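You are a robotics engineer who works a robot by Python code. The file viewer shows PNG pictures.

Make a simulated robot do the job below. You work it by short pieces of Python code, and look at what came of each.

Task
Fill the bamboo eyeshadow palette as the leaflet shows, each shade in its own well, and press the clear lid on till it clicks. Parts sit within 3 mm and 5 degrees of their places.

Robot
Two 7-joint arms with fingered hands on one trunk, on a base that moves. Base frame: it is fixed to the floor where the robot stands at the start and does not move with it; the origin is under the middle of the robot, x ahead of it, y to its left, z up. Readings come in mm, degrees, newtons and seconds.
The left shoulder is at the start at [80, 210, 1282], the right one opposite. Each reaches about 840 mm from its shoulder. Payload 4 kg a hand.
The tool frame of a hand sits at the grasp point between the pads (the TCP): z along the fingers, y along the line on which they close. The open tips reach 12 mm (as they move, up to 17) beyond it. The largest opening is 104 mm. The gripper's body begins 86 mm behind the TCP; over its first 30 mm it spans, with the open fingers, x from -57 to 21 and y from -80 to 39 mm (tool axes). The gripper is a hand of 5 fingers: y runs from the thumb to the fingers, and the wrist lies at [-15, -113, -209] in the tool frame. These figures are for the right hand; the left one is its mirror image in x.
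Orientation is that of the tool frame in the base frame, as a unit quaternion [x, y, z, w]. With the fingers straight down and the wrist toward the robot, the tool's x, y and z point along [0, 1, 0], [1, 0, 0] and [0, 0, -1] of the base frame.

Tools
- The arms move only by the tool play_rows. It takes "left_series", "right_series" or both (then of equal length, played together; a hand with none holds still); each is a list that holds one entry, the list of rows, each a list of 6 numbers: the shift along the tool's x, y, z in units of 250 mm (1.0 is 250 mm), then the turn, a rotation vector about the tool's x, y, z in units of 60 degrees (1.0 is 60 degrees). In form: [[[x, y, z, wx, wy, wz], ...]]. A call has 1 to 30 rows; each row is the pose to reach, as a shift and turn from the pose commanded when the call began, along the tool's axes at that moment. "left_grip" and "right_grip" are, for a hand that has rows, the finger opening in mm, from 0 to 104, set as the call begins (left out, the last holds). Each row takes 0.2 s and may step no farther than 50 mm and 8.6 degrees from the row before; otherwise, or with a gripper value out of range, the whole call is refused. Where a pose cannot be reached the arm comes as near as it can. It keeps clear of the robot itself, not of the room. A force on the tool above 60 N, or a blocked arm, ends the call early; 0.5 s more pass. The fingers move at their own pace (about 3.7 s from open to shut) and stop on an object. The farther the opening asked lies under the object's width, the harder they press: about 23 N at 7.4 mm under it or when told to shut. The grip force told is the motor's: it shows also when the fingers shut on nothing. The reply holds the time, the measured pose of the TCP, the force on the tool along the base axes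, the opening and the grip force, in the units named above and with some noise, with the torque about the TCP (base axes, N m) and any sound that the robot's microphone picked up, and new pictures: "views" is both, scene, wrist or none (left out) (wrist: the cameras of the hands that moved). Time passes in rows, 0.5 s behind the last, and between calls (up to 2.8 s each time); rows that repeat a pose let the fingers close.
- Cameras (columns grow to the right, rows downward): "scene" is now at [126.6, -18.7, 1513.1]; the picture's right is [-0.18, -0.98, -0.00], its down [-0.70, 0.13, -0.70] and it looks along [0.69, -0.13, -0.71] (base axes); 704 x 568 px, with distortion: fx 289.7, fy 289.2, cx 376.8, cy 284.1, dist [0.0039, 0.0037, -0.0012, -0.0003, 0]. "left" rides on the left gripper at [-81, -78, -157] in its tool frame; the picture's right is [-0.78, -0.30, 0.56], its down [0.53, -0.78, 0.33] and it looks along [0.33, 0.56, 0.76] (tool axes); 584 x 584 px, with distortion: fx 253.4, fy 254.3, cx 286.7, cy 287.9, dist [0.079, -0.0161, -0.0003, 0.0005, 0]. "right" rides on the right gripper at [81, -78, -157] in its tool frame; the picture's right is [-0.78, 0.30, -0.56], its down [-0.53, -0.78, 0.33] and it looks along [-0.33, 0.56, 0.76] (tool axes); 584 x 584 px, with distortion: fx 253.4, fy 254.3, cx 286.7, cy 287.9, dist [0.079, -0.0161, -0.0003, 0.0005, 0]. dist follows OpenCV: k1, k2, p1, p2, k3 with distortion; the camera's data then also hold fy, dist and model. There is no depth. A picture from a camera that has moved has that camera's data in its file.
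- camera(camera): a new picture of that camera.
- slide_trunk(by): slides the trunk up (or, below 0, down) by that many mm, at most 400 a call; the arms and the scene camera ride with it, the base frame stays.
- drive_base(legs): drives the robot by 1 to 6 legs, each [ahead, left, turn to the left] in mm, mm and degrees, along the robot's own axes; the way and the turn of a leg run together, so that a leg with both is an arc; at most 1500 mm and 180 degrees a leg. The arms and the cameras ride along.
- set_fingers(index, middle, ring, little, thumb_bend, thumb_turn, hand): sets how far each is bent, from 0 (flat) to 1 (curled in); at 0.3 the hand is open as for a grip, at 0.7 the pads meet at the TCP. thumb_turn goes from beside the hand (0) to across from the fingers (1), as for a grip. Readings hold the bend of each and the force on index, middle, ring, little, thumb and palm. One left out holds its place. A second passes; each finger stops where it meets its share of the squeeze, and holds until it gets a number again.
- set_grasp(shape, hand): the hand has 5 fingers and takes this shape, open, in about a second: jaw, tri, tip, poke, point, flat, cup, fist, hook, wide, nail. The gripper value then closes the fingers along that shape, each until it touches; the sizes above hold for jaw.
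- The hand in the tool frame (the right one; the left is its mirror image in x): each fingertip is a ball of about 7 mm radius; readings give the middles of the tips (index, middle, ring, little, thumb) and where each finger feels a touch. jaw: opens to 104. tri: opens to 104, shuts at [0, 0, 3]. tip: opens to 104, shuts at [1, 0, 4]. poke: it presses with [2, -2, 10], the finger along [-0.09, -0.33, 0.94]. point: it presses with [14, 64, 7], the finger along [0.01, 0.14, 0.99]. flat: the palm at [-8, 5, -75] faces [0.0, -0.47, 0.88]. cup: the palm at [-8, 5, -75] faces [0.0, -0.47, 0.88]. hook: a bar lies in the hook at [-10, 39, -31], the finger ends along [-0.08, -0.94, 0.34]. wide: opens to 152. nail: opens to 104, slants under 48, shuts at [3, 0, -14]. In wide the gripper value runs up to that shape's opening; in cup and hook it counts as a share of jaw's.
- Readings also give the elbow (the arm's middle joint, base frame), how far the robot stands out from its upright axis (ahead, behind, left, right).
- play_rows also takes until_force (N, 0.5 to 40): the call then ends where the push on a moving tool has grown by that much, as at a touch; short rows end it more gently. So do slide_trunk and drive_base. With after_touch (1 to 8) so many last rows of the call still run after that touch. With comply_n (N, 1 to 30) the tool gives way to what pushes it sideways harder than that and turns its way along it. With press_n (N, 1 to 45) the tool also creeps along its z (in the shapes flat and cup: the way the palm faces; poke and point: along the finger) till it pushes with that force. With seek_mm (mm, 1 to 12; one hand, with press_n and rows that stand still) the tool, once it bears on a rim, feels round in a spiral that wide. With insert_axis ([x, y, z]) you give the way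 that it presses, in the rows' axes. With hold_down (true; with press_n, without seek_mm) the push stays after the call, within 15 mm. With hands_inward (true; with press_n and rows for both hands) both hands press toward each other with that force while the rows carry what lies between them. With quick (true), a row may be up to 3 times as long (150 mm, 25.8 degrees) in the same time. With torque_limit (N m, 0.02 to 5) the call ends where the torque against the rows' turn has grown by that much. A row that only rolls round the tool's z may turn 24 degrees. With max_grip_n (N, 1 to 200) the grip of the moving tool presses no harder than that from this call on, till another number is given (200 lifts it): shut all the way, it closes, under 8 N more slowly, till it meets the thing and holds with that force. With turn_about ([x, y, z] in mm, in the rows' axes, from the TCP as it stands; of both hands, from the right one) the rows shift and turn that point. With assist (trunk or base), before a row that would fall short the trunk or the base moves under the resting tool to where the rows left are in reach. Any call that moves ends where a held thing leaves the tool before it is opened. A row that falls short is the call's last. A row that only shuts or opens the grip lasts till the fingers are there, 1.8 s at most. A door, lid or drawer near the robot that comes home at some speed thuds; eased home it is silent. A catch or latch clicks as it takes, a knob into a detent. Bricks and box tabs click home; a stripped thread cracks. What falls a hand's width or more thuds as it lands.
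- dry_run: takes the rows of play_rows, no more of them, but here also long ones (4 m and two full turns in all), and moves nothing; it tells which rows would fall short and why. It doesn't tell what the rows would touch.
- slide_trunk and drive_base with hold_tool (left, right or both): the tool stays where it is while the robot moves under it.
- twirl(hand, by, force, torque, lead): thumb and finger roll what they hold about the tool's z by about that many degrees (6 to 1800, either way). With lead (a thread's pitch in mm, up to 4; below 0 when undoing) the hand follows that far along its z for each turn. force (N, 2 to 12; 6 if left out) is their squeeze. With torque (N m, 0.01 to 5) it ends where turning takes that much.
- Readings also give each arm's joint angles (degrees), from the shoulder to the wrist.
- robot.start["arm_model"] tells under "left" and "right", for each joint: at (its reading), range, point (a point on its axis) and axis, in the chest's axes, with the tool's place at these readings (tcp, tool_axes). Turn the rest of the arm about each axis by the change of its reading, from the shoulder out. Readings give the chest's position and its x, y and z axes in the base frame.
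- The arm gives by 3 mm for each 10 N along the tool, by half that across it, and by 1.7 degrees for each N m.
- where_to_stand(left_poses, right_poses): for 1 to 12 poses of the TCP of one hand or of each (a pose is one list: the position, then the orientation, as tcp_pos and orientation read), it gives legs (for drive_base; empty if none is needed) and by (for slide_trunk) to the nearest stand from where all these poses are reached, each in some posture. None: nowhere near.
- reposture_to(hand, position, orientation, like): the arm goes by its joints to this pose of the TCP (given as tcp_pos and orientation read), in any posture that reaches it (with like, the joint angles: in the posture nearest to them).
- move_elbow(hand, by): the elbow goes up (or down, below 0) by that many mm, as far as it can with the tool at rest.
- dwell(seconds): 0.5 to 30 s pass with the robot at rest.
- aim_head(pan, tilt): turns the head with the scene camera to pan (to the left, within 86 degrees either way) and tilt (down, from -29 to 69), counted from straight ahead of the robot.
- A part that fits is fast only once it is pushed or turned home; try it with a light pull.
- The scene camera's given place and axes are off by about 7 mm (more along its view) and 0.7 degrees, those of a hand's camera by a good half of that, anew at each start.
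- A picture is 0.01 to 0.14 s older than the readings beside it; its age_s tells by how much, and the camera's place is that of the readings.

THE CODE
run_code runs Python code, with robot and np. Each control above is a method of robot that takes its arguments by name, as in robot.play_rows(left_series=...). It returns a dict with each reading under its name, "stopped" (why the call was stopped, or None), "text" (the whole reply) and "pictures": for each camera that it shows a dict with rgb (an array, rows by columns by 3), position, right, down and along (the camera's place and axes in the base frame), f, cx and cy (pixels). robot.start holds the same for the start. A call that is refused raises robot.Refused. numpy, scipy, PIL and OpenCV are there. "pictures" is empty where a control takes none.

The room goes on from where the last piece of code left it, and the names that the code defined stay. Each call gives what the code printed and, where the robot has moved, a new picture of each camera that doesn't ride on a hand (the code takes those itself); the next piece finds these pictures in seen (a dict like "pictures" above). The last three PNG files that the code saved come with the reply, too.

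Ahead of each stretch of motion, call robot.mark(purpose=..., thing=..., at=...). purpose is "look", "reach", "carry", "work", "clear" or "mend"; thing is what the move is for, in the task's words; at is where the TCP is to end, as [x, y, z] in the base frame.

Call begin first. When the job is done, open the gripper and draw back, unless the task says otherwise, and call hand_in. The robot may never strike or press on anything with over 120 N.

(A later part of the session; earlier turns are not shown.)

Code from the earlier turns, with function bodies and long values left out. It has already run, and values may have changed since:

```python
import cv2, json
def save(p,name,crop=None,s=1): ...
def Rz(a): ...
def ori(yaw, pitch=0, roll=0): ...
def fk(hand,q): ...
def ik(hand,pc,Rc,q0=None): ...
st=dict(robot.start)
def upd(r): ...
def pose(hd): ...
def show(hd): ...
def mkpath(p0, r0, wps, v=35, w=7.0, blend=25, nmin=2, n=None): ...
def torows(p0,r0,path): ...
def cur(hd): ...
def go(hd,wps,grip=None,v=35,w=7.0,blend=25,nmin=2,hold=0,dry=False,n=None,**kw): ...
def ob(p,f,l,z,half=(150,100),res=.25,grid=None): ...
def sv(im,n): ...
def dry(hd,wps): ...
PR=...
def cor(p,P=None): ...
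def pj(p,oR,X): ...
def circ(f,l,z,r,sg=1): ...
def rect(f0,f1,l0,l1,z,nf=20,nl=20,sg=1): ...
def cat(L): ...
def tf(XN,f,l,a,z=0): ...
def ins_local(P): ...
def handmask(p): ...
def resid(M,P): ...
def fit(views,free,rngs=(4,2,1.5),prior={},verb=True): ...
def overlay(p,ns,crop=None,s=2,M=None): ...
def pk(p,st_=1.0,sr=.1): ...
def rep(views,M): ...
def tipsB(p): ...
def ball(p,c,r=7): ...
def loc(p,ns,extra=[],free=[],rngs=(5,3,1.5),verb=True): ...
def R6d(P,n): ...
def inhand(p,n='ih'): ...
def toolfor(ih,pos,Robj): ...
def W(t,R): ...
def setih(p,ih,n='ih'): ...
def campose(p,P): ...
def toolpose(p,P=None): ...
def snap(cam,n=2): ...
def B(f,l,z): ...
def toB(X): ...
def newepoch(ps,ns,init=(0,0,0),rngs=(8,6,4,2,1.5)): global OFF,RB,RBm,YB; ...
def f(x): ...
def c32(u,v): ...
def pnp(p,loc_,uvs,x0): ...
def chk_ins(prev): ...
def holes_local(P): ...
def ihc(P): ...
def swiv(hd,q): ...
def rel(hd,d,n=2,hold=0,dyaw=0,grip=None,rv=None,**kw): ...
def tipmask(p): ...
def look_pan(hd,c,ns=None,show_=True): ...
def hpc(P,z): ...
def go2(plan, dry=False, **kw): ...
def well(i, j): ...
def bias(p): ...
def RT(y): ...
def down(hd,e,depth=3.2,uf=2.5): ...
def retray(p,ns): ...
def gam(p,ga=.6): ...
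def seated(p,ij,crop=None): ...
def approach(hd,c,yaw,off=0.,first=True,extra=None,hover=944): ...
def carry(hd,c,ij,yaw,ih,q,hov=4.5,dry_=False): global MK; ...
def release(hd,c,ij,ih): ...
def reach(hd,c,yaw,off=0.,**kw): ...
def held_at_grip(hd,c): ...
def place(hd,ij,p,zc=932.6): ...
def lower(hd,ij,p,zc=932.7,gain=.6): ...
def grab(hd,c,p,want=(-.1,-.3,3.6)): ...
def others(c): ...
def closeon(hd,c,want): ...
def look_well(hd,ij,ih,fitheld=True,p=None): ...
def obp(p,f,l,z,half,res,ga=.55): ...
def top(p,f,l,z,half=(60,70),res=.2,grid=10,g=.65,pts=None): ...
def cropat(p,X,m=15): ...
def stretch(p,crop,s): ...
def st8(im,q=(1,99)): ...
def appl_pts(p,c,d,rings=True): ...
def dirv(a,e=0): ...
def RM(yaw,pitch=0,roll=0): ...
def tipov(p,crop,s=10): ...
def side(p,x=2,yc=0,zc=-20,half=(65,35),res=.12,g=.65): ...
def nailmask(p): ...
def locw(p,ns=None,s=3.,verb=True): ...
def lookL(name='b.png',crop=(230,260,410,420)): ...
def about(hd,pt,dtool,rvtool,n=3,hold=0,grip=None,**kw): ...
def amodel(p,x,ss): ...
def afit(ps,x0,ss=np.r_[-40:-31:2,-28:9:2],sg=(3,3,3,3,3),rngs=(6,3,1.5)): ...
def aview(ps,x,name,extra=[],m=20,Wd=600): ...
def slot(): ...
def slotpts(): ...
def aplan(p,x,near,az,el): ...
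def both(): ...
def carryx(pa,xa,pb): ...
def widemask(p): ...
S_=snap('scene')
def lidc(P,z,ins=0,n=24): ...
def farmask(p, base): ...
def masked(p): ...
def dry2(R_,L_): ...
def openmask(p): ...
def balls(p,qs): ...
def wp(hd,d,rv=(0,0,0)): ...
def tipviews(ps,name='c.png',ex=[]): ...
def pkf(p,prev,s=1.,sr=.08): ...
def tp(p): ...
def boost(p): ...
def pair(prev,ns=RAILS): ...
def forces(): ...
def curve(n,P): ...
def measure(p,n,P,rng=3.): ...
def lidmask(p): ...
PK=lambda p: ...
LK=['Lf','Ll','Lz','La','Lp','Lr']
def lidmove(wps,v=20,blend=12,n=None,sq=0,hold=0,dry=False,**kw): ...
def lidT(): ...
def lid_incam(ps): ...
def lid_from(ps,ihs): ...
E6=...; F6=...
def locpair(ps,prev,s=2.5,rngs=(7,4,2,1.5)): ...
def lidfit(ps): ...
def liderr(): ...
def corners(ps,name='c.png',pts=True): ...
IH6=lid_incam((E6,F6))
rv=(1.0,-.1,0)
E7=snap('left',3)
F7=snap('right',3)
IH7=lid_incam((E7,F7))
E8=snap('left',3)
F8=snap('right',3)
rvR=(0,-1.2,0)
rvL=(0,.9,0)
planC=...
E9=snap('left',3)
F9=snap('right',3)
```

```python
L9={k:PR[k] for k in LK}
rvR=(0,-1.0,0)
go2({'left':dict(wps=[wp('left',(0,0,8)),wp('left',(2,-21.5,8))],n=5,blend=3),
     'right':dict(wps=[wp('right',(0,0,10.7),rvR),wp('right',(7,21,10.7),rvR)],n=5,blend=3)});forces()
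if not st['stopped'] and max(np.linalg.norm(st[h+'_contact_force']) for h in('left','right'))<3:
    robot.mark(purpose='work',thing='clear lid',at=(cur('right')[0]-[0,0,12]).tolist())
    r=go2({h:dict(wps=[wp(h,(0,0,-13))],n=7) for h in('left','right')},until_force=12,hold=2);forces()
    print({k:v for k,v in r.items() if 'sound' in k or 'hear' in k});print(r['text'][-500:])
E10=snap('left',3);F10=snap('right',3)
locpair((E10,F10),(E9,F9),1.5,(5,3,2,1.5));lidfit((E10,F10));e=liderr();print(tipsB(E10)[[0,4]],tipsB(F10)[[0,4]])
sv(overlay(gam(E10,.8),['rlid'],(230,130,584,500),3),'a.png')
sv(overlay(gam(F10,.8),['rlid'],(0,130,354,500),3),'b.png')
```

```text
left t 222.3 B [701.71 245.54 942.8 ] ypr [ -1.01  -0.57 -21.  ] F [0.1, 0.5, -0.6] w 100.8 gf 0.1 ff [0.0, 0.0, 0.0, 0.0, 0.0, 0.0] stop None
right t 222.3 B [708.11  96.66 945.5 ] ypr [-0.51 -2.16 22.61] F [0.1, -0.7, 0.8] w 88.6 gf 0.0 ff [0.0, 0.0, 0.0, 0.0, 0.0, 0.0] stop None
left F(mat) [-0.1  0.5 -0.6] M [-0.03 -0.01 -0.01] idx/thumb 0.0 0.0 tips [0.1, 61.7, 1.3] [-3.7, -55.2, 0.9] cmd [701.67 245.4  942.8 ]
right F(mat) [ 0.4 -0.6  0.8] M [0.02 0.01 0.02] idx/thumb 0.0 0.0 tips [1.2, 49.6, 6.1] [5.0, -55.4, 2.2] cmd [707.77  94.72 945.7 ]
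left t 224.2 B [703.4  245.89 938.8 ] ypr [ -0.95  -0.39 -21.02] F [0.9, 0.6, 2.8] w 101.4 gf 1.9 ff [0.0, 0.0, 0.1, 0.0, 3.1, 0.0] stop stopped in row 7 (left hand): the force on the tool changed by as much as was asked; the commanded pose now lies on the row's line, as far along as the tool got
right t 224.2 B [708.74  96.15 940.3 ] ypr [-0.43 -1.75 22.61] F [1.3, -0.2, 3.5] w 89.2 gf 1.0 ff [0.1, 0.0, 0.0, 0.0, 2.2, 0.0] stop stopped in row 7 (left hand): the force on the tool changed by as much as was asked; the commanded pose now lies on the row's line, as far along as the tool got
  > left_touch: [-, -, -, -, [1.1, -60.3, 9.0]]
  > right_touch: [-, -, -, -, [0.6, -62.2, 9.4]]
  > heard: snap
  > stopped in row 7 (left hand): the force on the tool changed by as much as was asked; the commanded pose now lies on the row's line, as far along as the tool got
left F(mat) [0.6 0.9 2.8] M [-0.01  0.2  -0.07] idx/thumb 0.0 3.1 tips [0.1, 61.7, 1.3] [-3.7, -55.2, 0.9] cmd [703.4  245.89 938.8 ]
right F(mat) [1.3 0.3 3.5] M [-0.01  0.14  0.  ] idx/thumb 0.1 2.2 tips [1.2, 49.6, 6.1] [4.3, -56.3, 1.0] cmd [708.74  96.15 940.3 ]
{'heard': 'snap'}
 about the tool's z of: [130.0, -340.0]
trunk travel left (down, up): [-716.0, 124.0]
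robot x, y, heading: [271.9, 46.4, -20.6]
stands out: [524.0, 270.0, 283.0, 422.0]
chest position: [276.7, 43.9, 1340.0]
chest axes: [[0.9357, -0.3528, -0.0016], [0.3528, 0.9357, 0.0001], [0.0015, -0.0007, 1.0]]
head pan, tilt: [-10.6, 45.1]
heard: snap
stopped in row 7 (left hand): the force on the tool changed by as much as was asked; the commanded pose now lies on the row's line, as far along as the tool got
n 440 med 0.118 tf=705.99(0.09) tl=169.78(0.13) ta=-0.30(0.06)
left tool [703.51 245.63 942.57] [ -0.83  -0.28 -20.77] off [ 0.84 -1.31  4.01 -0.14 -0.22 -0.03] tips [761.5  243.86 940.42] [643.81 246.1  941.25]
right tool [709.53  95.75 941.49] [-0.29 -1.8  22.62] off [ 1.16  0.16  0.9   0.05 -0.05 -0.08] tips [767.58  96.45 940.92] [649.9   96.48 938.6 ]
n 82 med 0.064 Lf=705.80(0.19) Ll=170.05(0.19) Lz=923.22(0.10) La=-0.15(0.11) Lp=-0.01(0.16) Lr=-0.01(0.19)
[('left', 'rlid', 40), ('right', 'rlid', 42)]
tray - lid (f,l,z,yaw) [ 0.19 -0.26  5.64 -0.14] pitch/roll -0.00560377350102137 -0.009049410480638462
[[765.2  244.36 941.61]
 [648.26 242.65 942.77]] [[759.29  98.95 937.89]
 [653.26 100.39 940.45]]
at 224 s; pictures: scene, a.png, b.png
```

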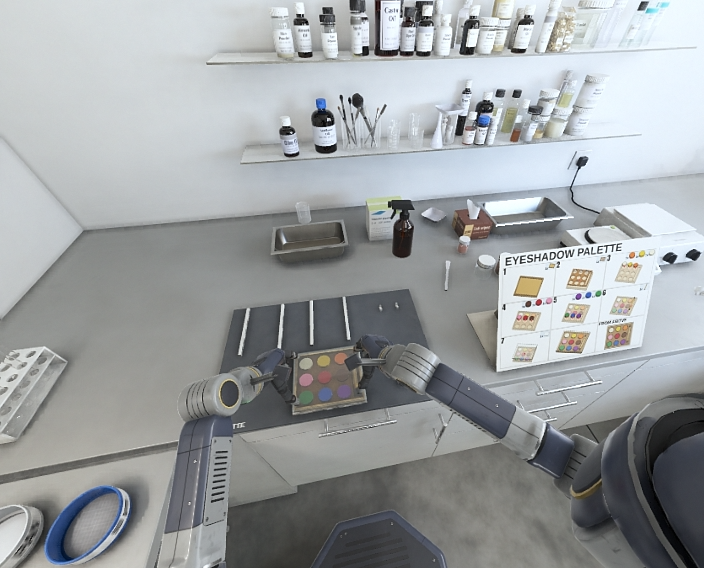

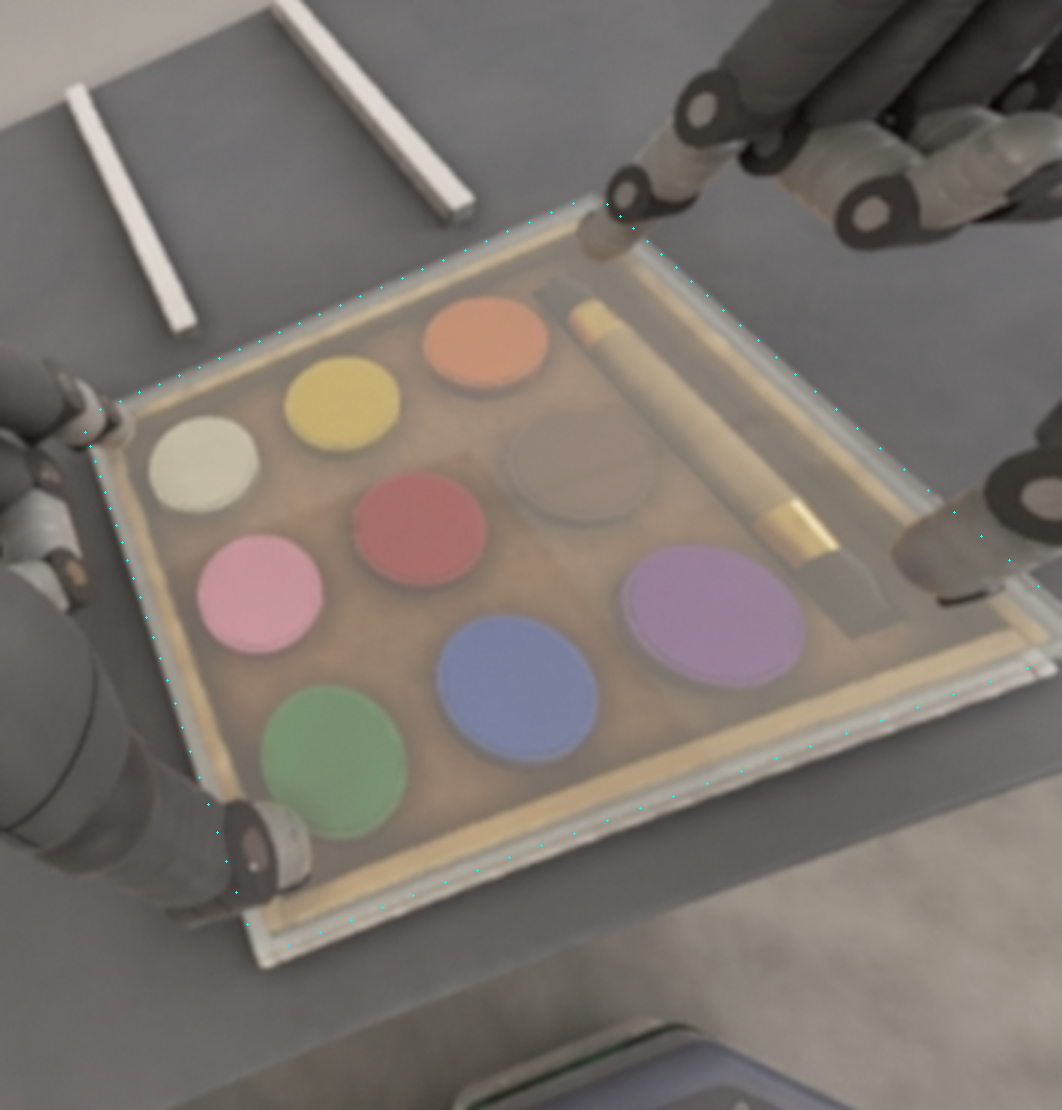

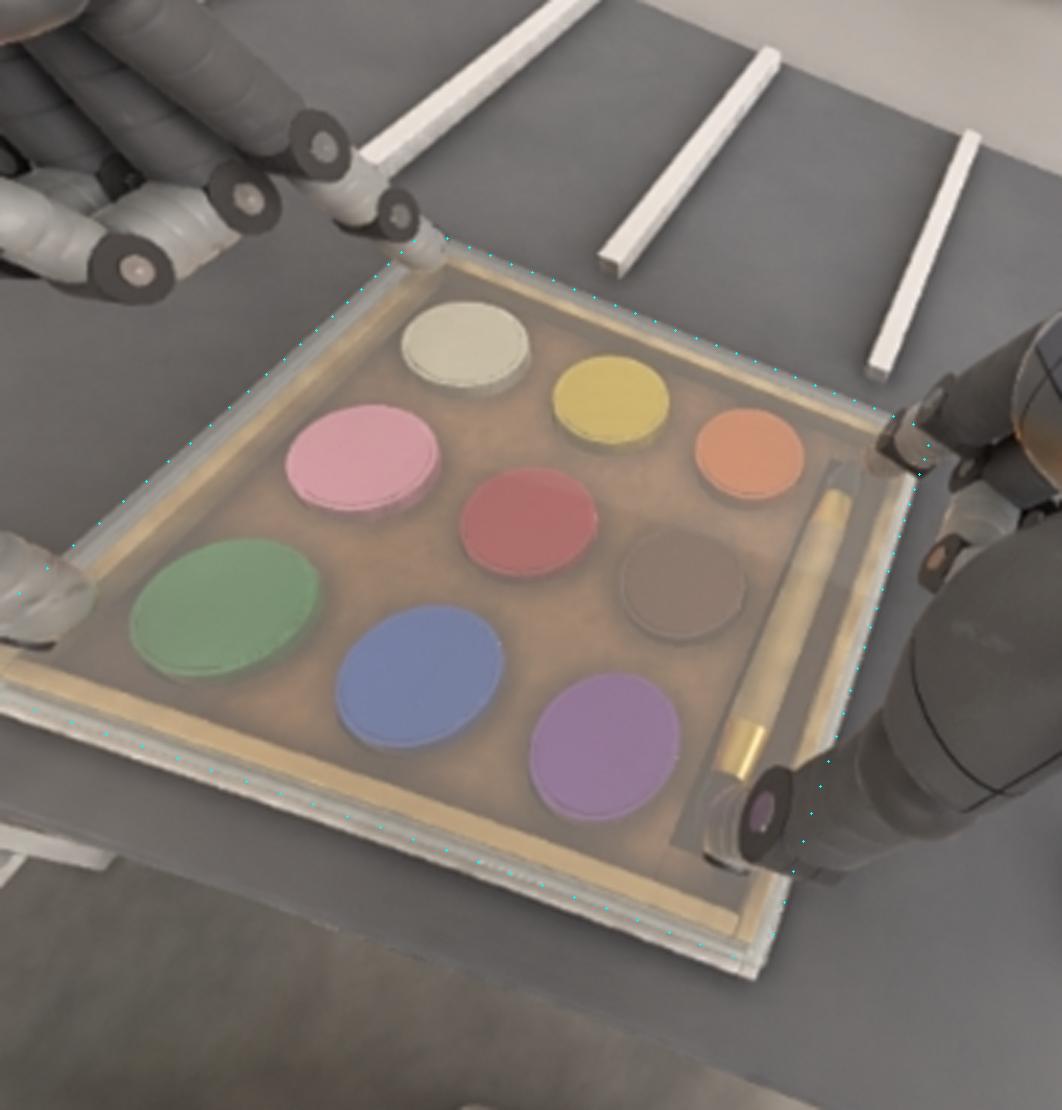

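```python
robot.mark(purpose='clear',thing='clear lid',at=wp('right',(-3,-23,7))[0].tolist())
go2({'left':dict(wps=[wp('left',(0,0,7)),wp('left',(0,20,7))],n=4,blend=3),
     'right':dict(wps=[wp('right',(0,0,7)),wp('right',(-3,-23,7))],n=4,blend=3)});forces()
E11=snap('left',3);F11=snap('right',3)
locpair((E11,F11),(E10,F10),1.5,(5,3,2,1.5));lidfit((E11,F11));e=liderr();print(tipsB(E11)[[0,4]],tipsB(F11)[[0,4]])
sv(overlay(gam(E11,.8),['rlid'],(230,130,584,500),3),'a.png')
sv(overlay(gam(F11,.8),['rlid'],(0,130,354,500),3),'b.png')
```

```text
left t 225.3 B [701.41 264.69 943.  ] ypr [ -0.91  -0.61 -20.89] F [0.4, 0.4, -0.6] w 101.0 gf 0.3 ff [0.0, 0.0, 0.1, 0.0, 0.0, 0.0] stop None
right t 225.3 B [702.72  73.96 947.4 ] ypr [-0.49 -2.06 22.67] F [-0.2, -0.1, -0.8] w 89.0 gf 0.1 ff [0.0, 0.0, 0.1, 0.1, 0.0, 0.0] stop None
left F(mat) [ 0.2  0.5 -0.6] M [-0.04 -0.01  0.  ] idx/thumb 0.0 0.0 tips [0.1, 61.7, 1.3] [-3.7, -55.2, 0.9] cmd [703.4  265.89 945.8 ]
right F(mat) [-0.1 -0.2 -0.8] M [-0.01  0.02 -0.02] idx/thumb 0.0 0.0 tips [1.2, 49.6, 6.1] [4.1, -55.8, 1.7] cmd [705.74  73.15 947.3 ]
n 456 med 0.114 tf=706.04(0.10) tl=169.71(0.14) ta=-0.27(0.07)
left tool [702.13 263.47 947.34] [ -0.84  -0.59 -20.78] off [ 0.63 -1.71  4.86 -0.15 -0.24 -0.02] tips [760.13 261.7  945.5 ] [642.44 263.96 945.7 ]
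right tool [704.83  73.75 948.62] [-0.33 -2.06 22.67] off [ 2.01  0.29  0.36  0.05 -0.07 -0.15] tips [762.89  74.41 948.31] [645.21  74.52 945.46]
n 86 med 0.057 Lf=705.87(0.17) Ll=169.99(0.21) Lz=923.17(0.10) La=-0.11(0.11) Lp=0.02(0.15) Lr=0.02(0.17)
[('left', 'rlid', 43), ('right', 'rlid', 43)]
tray - lid (f,l,z,yaw) [ 0.17 -0.28  5.68 -0.16] pitch/roll 0.02355693351585404 0.01854821956954803
[[763.83 262.2  946.72]
 [646.88 260.51 947.25]] [[754.61  76.92 945.24]
 [649.1   78.51 946.62]]
at 225 s; pictures: scene, a.png, b.png
```

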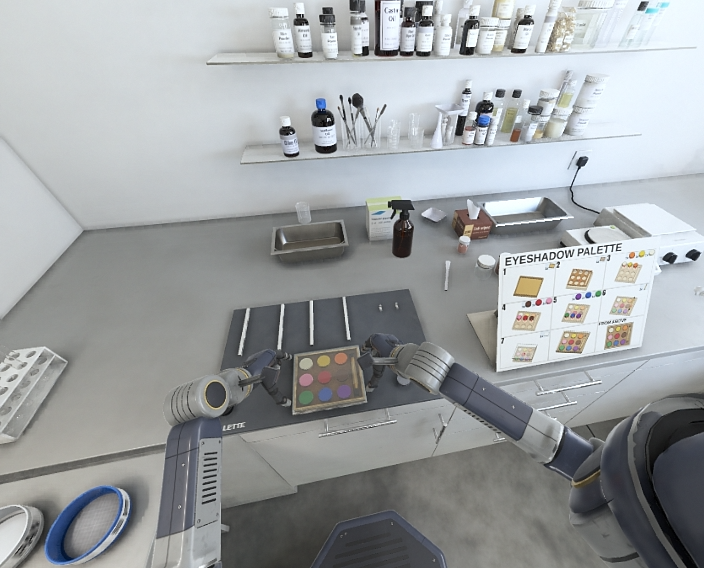

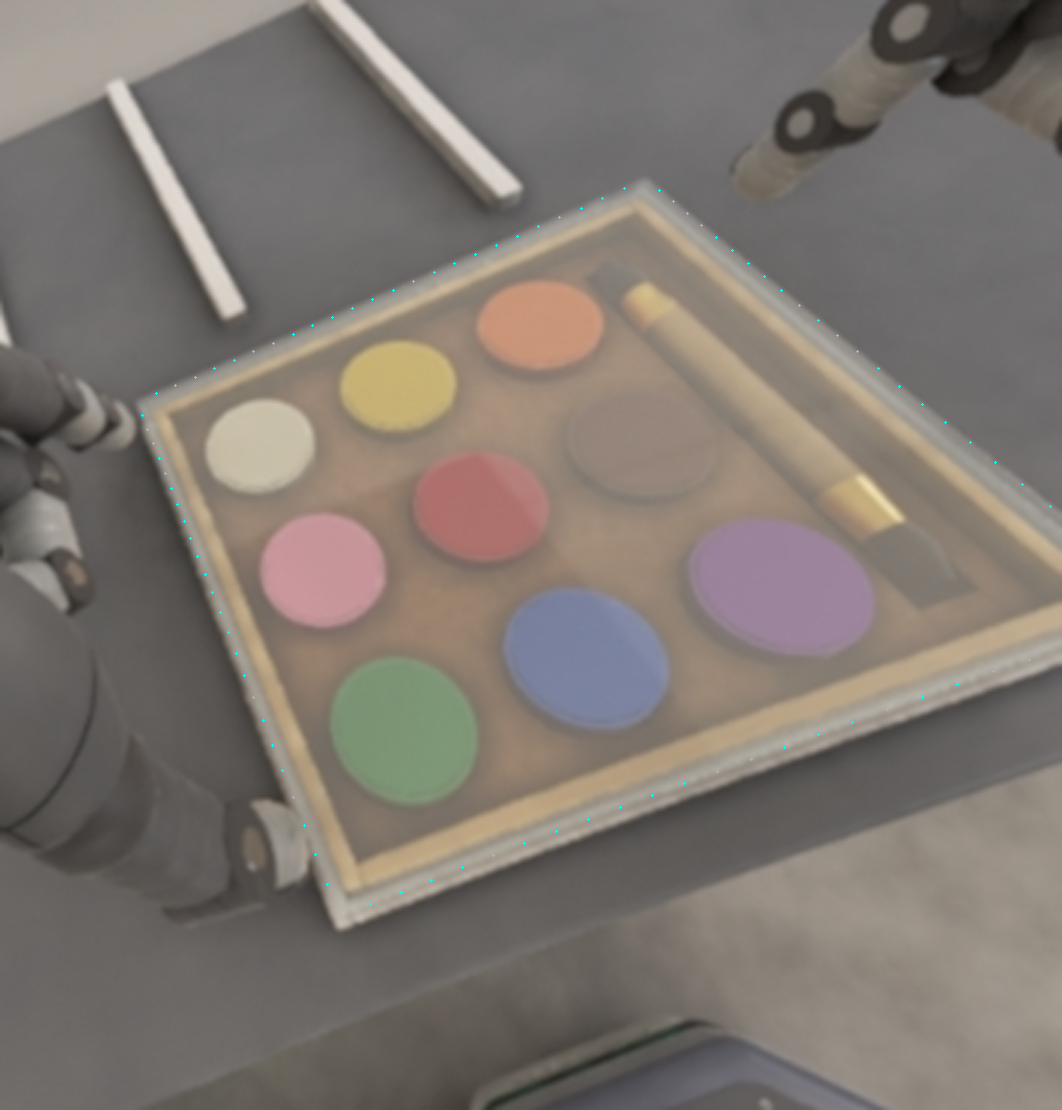

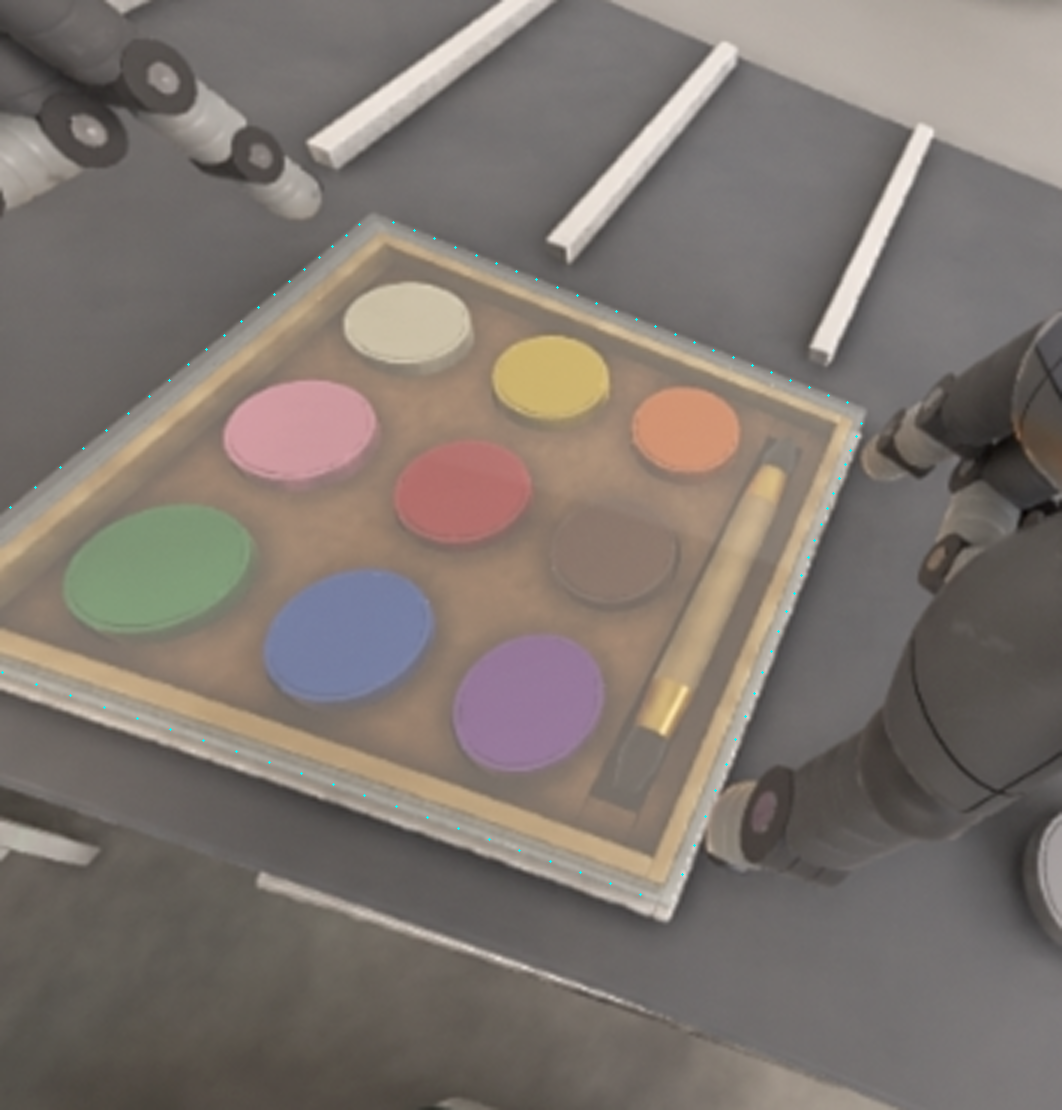

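```python
planD={'left':dict(wps=[wp('left',(0,12,35)),(B(690,390,1090),ori(-5,0,-8))],v=25),
       'right':dict(wps=[wp('right',(0,-12,35)),(B(680,-30,1090),ori(5,0,8))],v=25)}
go2(planD,dry=True)
robot.mark(purpose='clear',thing='palette',at=B(680,-30,1090).tolist())
go2(planD);print(toB(st['left_elbow']),toB(st['right_elbow']))
SF=snap('scene',4);FF=snap('right',3);EF=snap('left',3)
sv(np.hstack([cv2.resize(SF['rgb'][320:440,270:390],None,fx=5,fy=5,interpolation=cv2.INTER_CUBIC),cv2.resize(S_['rgb'][232:382,495:660],None,fx=4,fy=4,interpolation=cv2.INTER_CUBIC)]),'a.png')
save(gam(FF,.8),'b.png',None,2);save(gam(EF,.8),'c.png',None,2)
```

```text
10 every row is in reach
left fingertips at the last pose, as now bent (base frame): [[833.0, 104.0, 1088.0], [782.0, 147.0, 1134.0], [786.0, 164.0, 1139.0], [786.0, 176.0, 1144.0], [727.0, 153.0, 1088.0]]
right fingertips at the last pose, as now bent (base frame): [[659.0, -267.0, 1084.0], [604.0, -267.0, 1135.0], [596.0, -283.0, 1141.0], [587.0, -291.0, 1145.0], [560.0, -234.0, 1088.0]]
left t 227.8 B [ 686.72  390.04 1088.7 ] ypr [-5.07 -0.26 -8.1 ] F [1.0, 0.6, -0.3] w 101.0 gf 0.0 ff [0.1, 0.0, 0.1, 0.0, 0.0, 0.0] stop None
right t 227.8 B [ 674.57  -30.56 1089.1 ] ypr [ 4.7  -0.75  8.14] F [0.0, -0.7, 0.2] w 89.0 gf 0.1 ff [0.0, 0.1, 0.0, 0.0, 0.1, 0.0] stop None
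[ 421.76  344.01 1053.  ] [ 420.63 -320.92 1169.8 ]
at 228 s; pictures: scene, a.png, b.png, c.png
```

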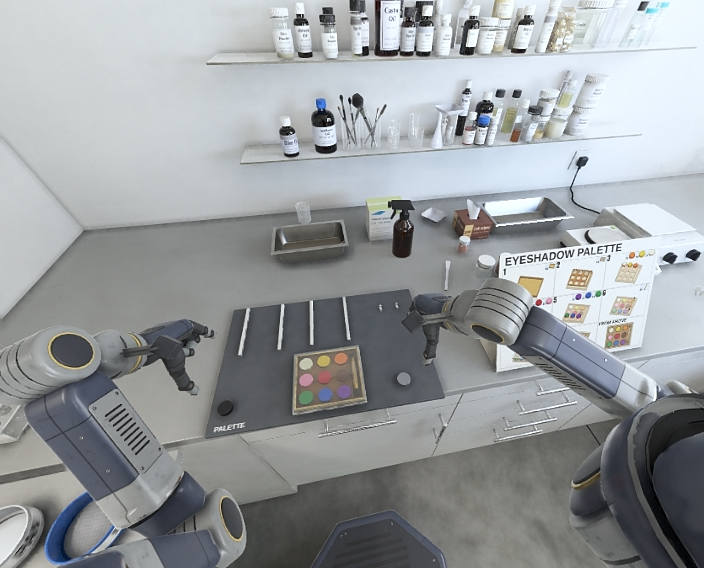

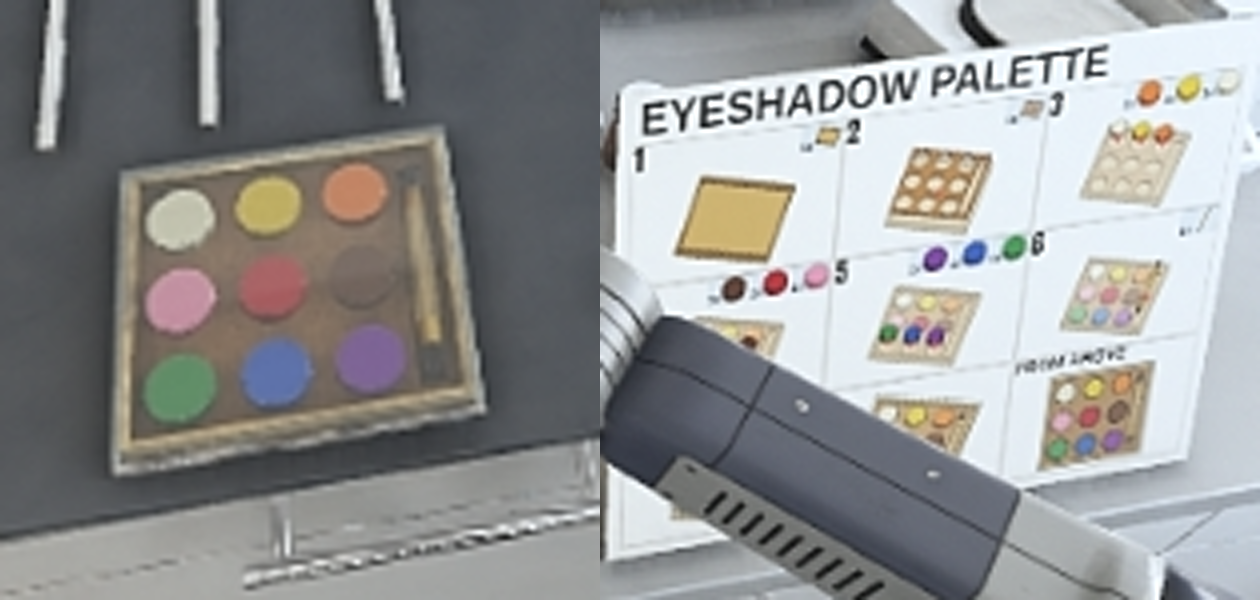

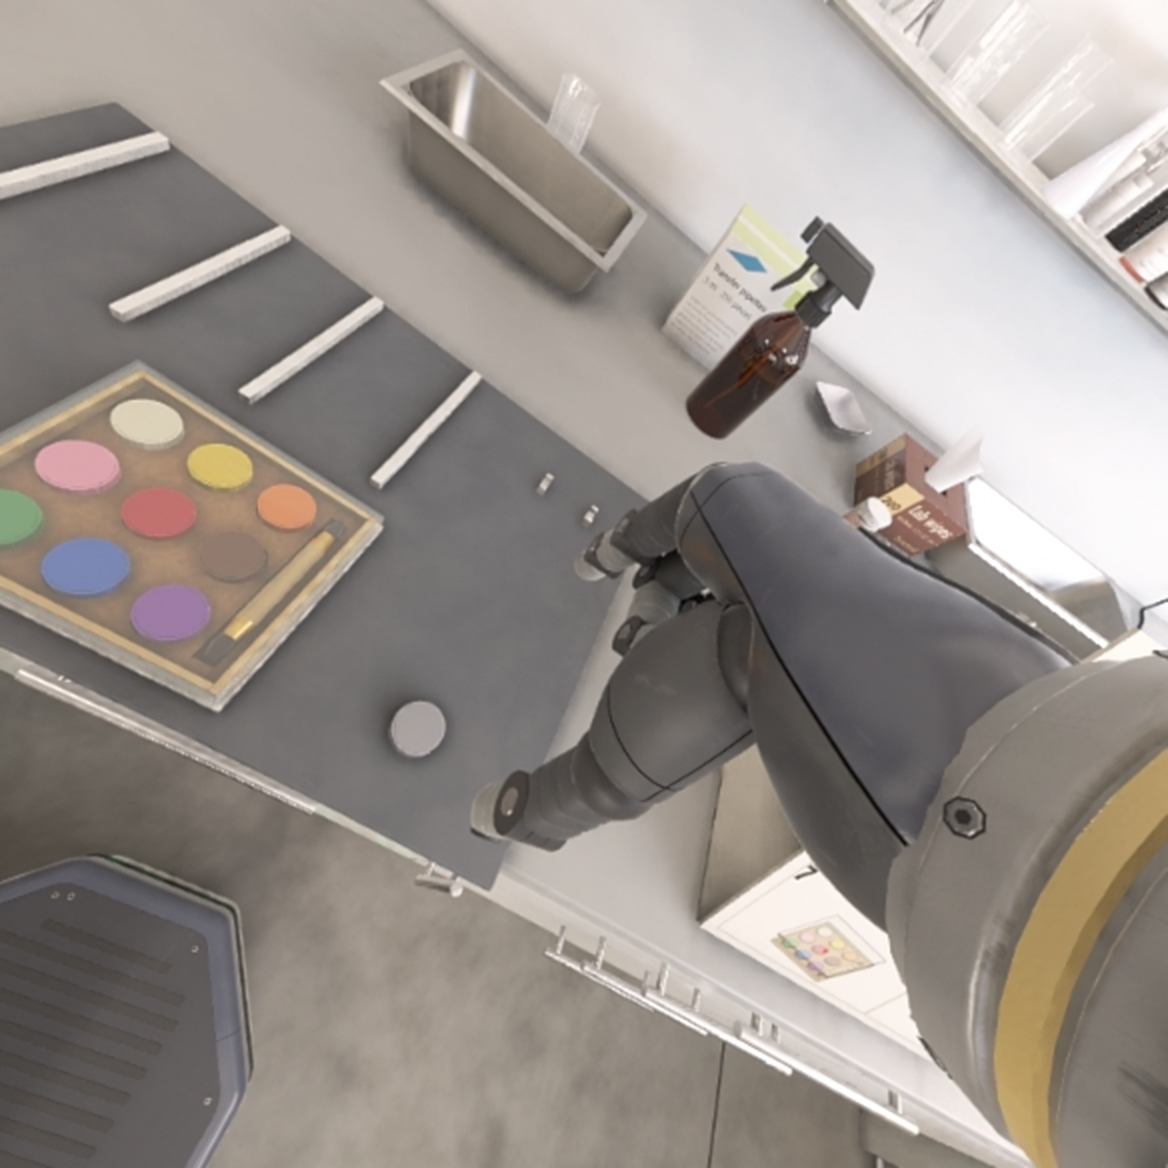

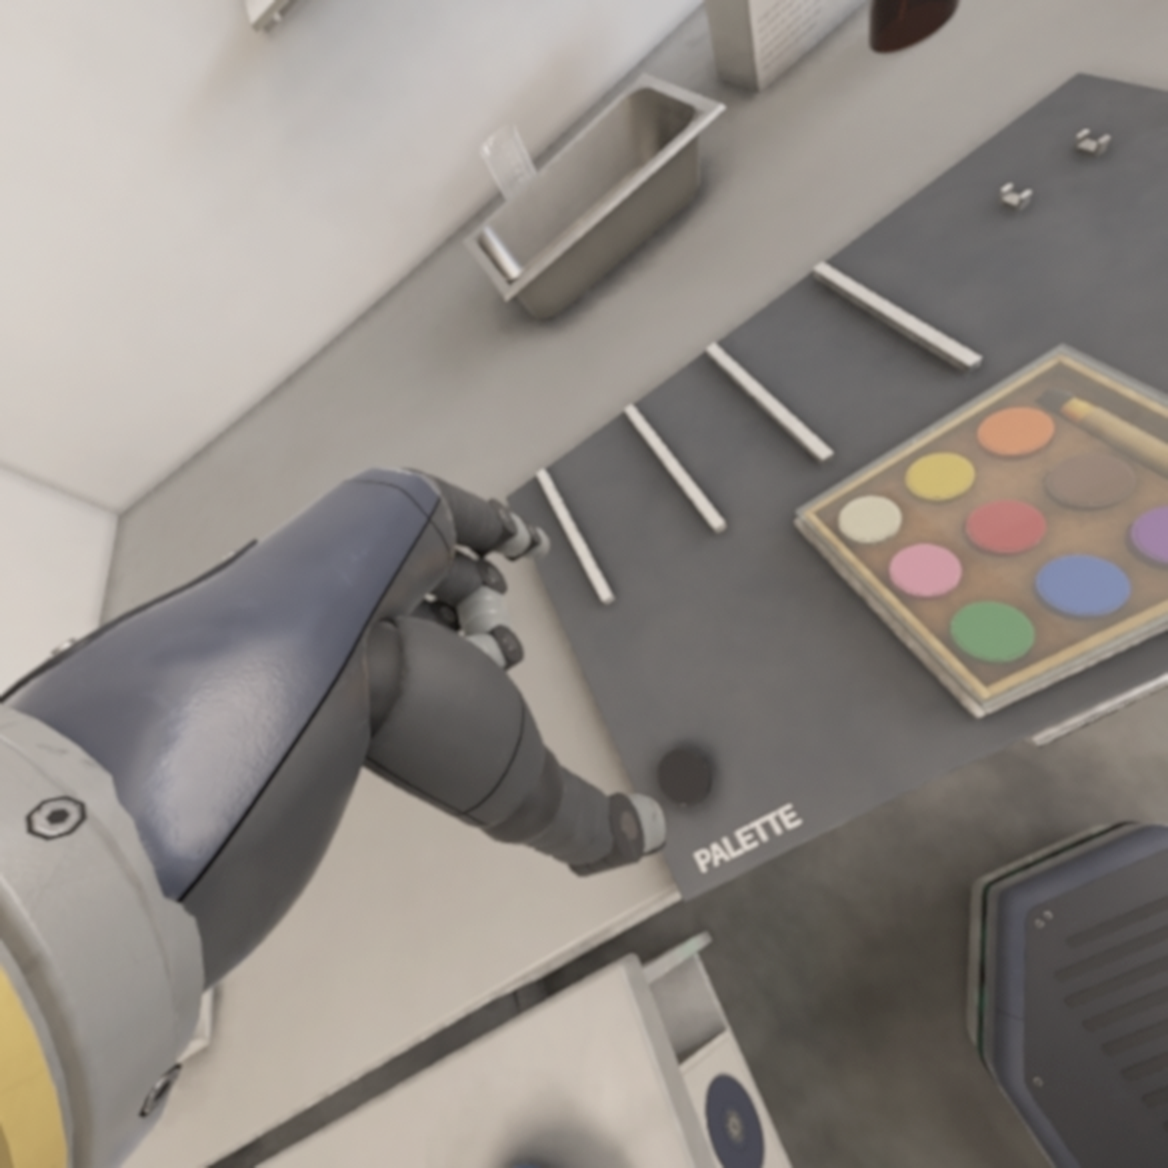

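Request:
hand_in()

```text
Handed in.
```

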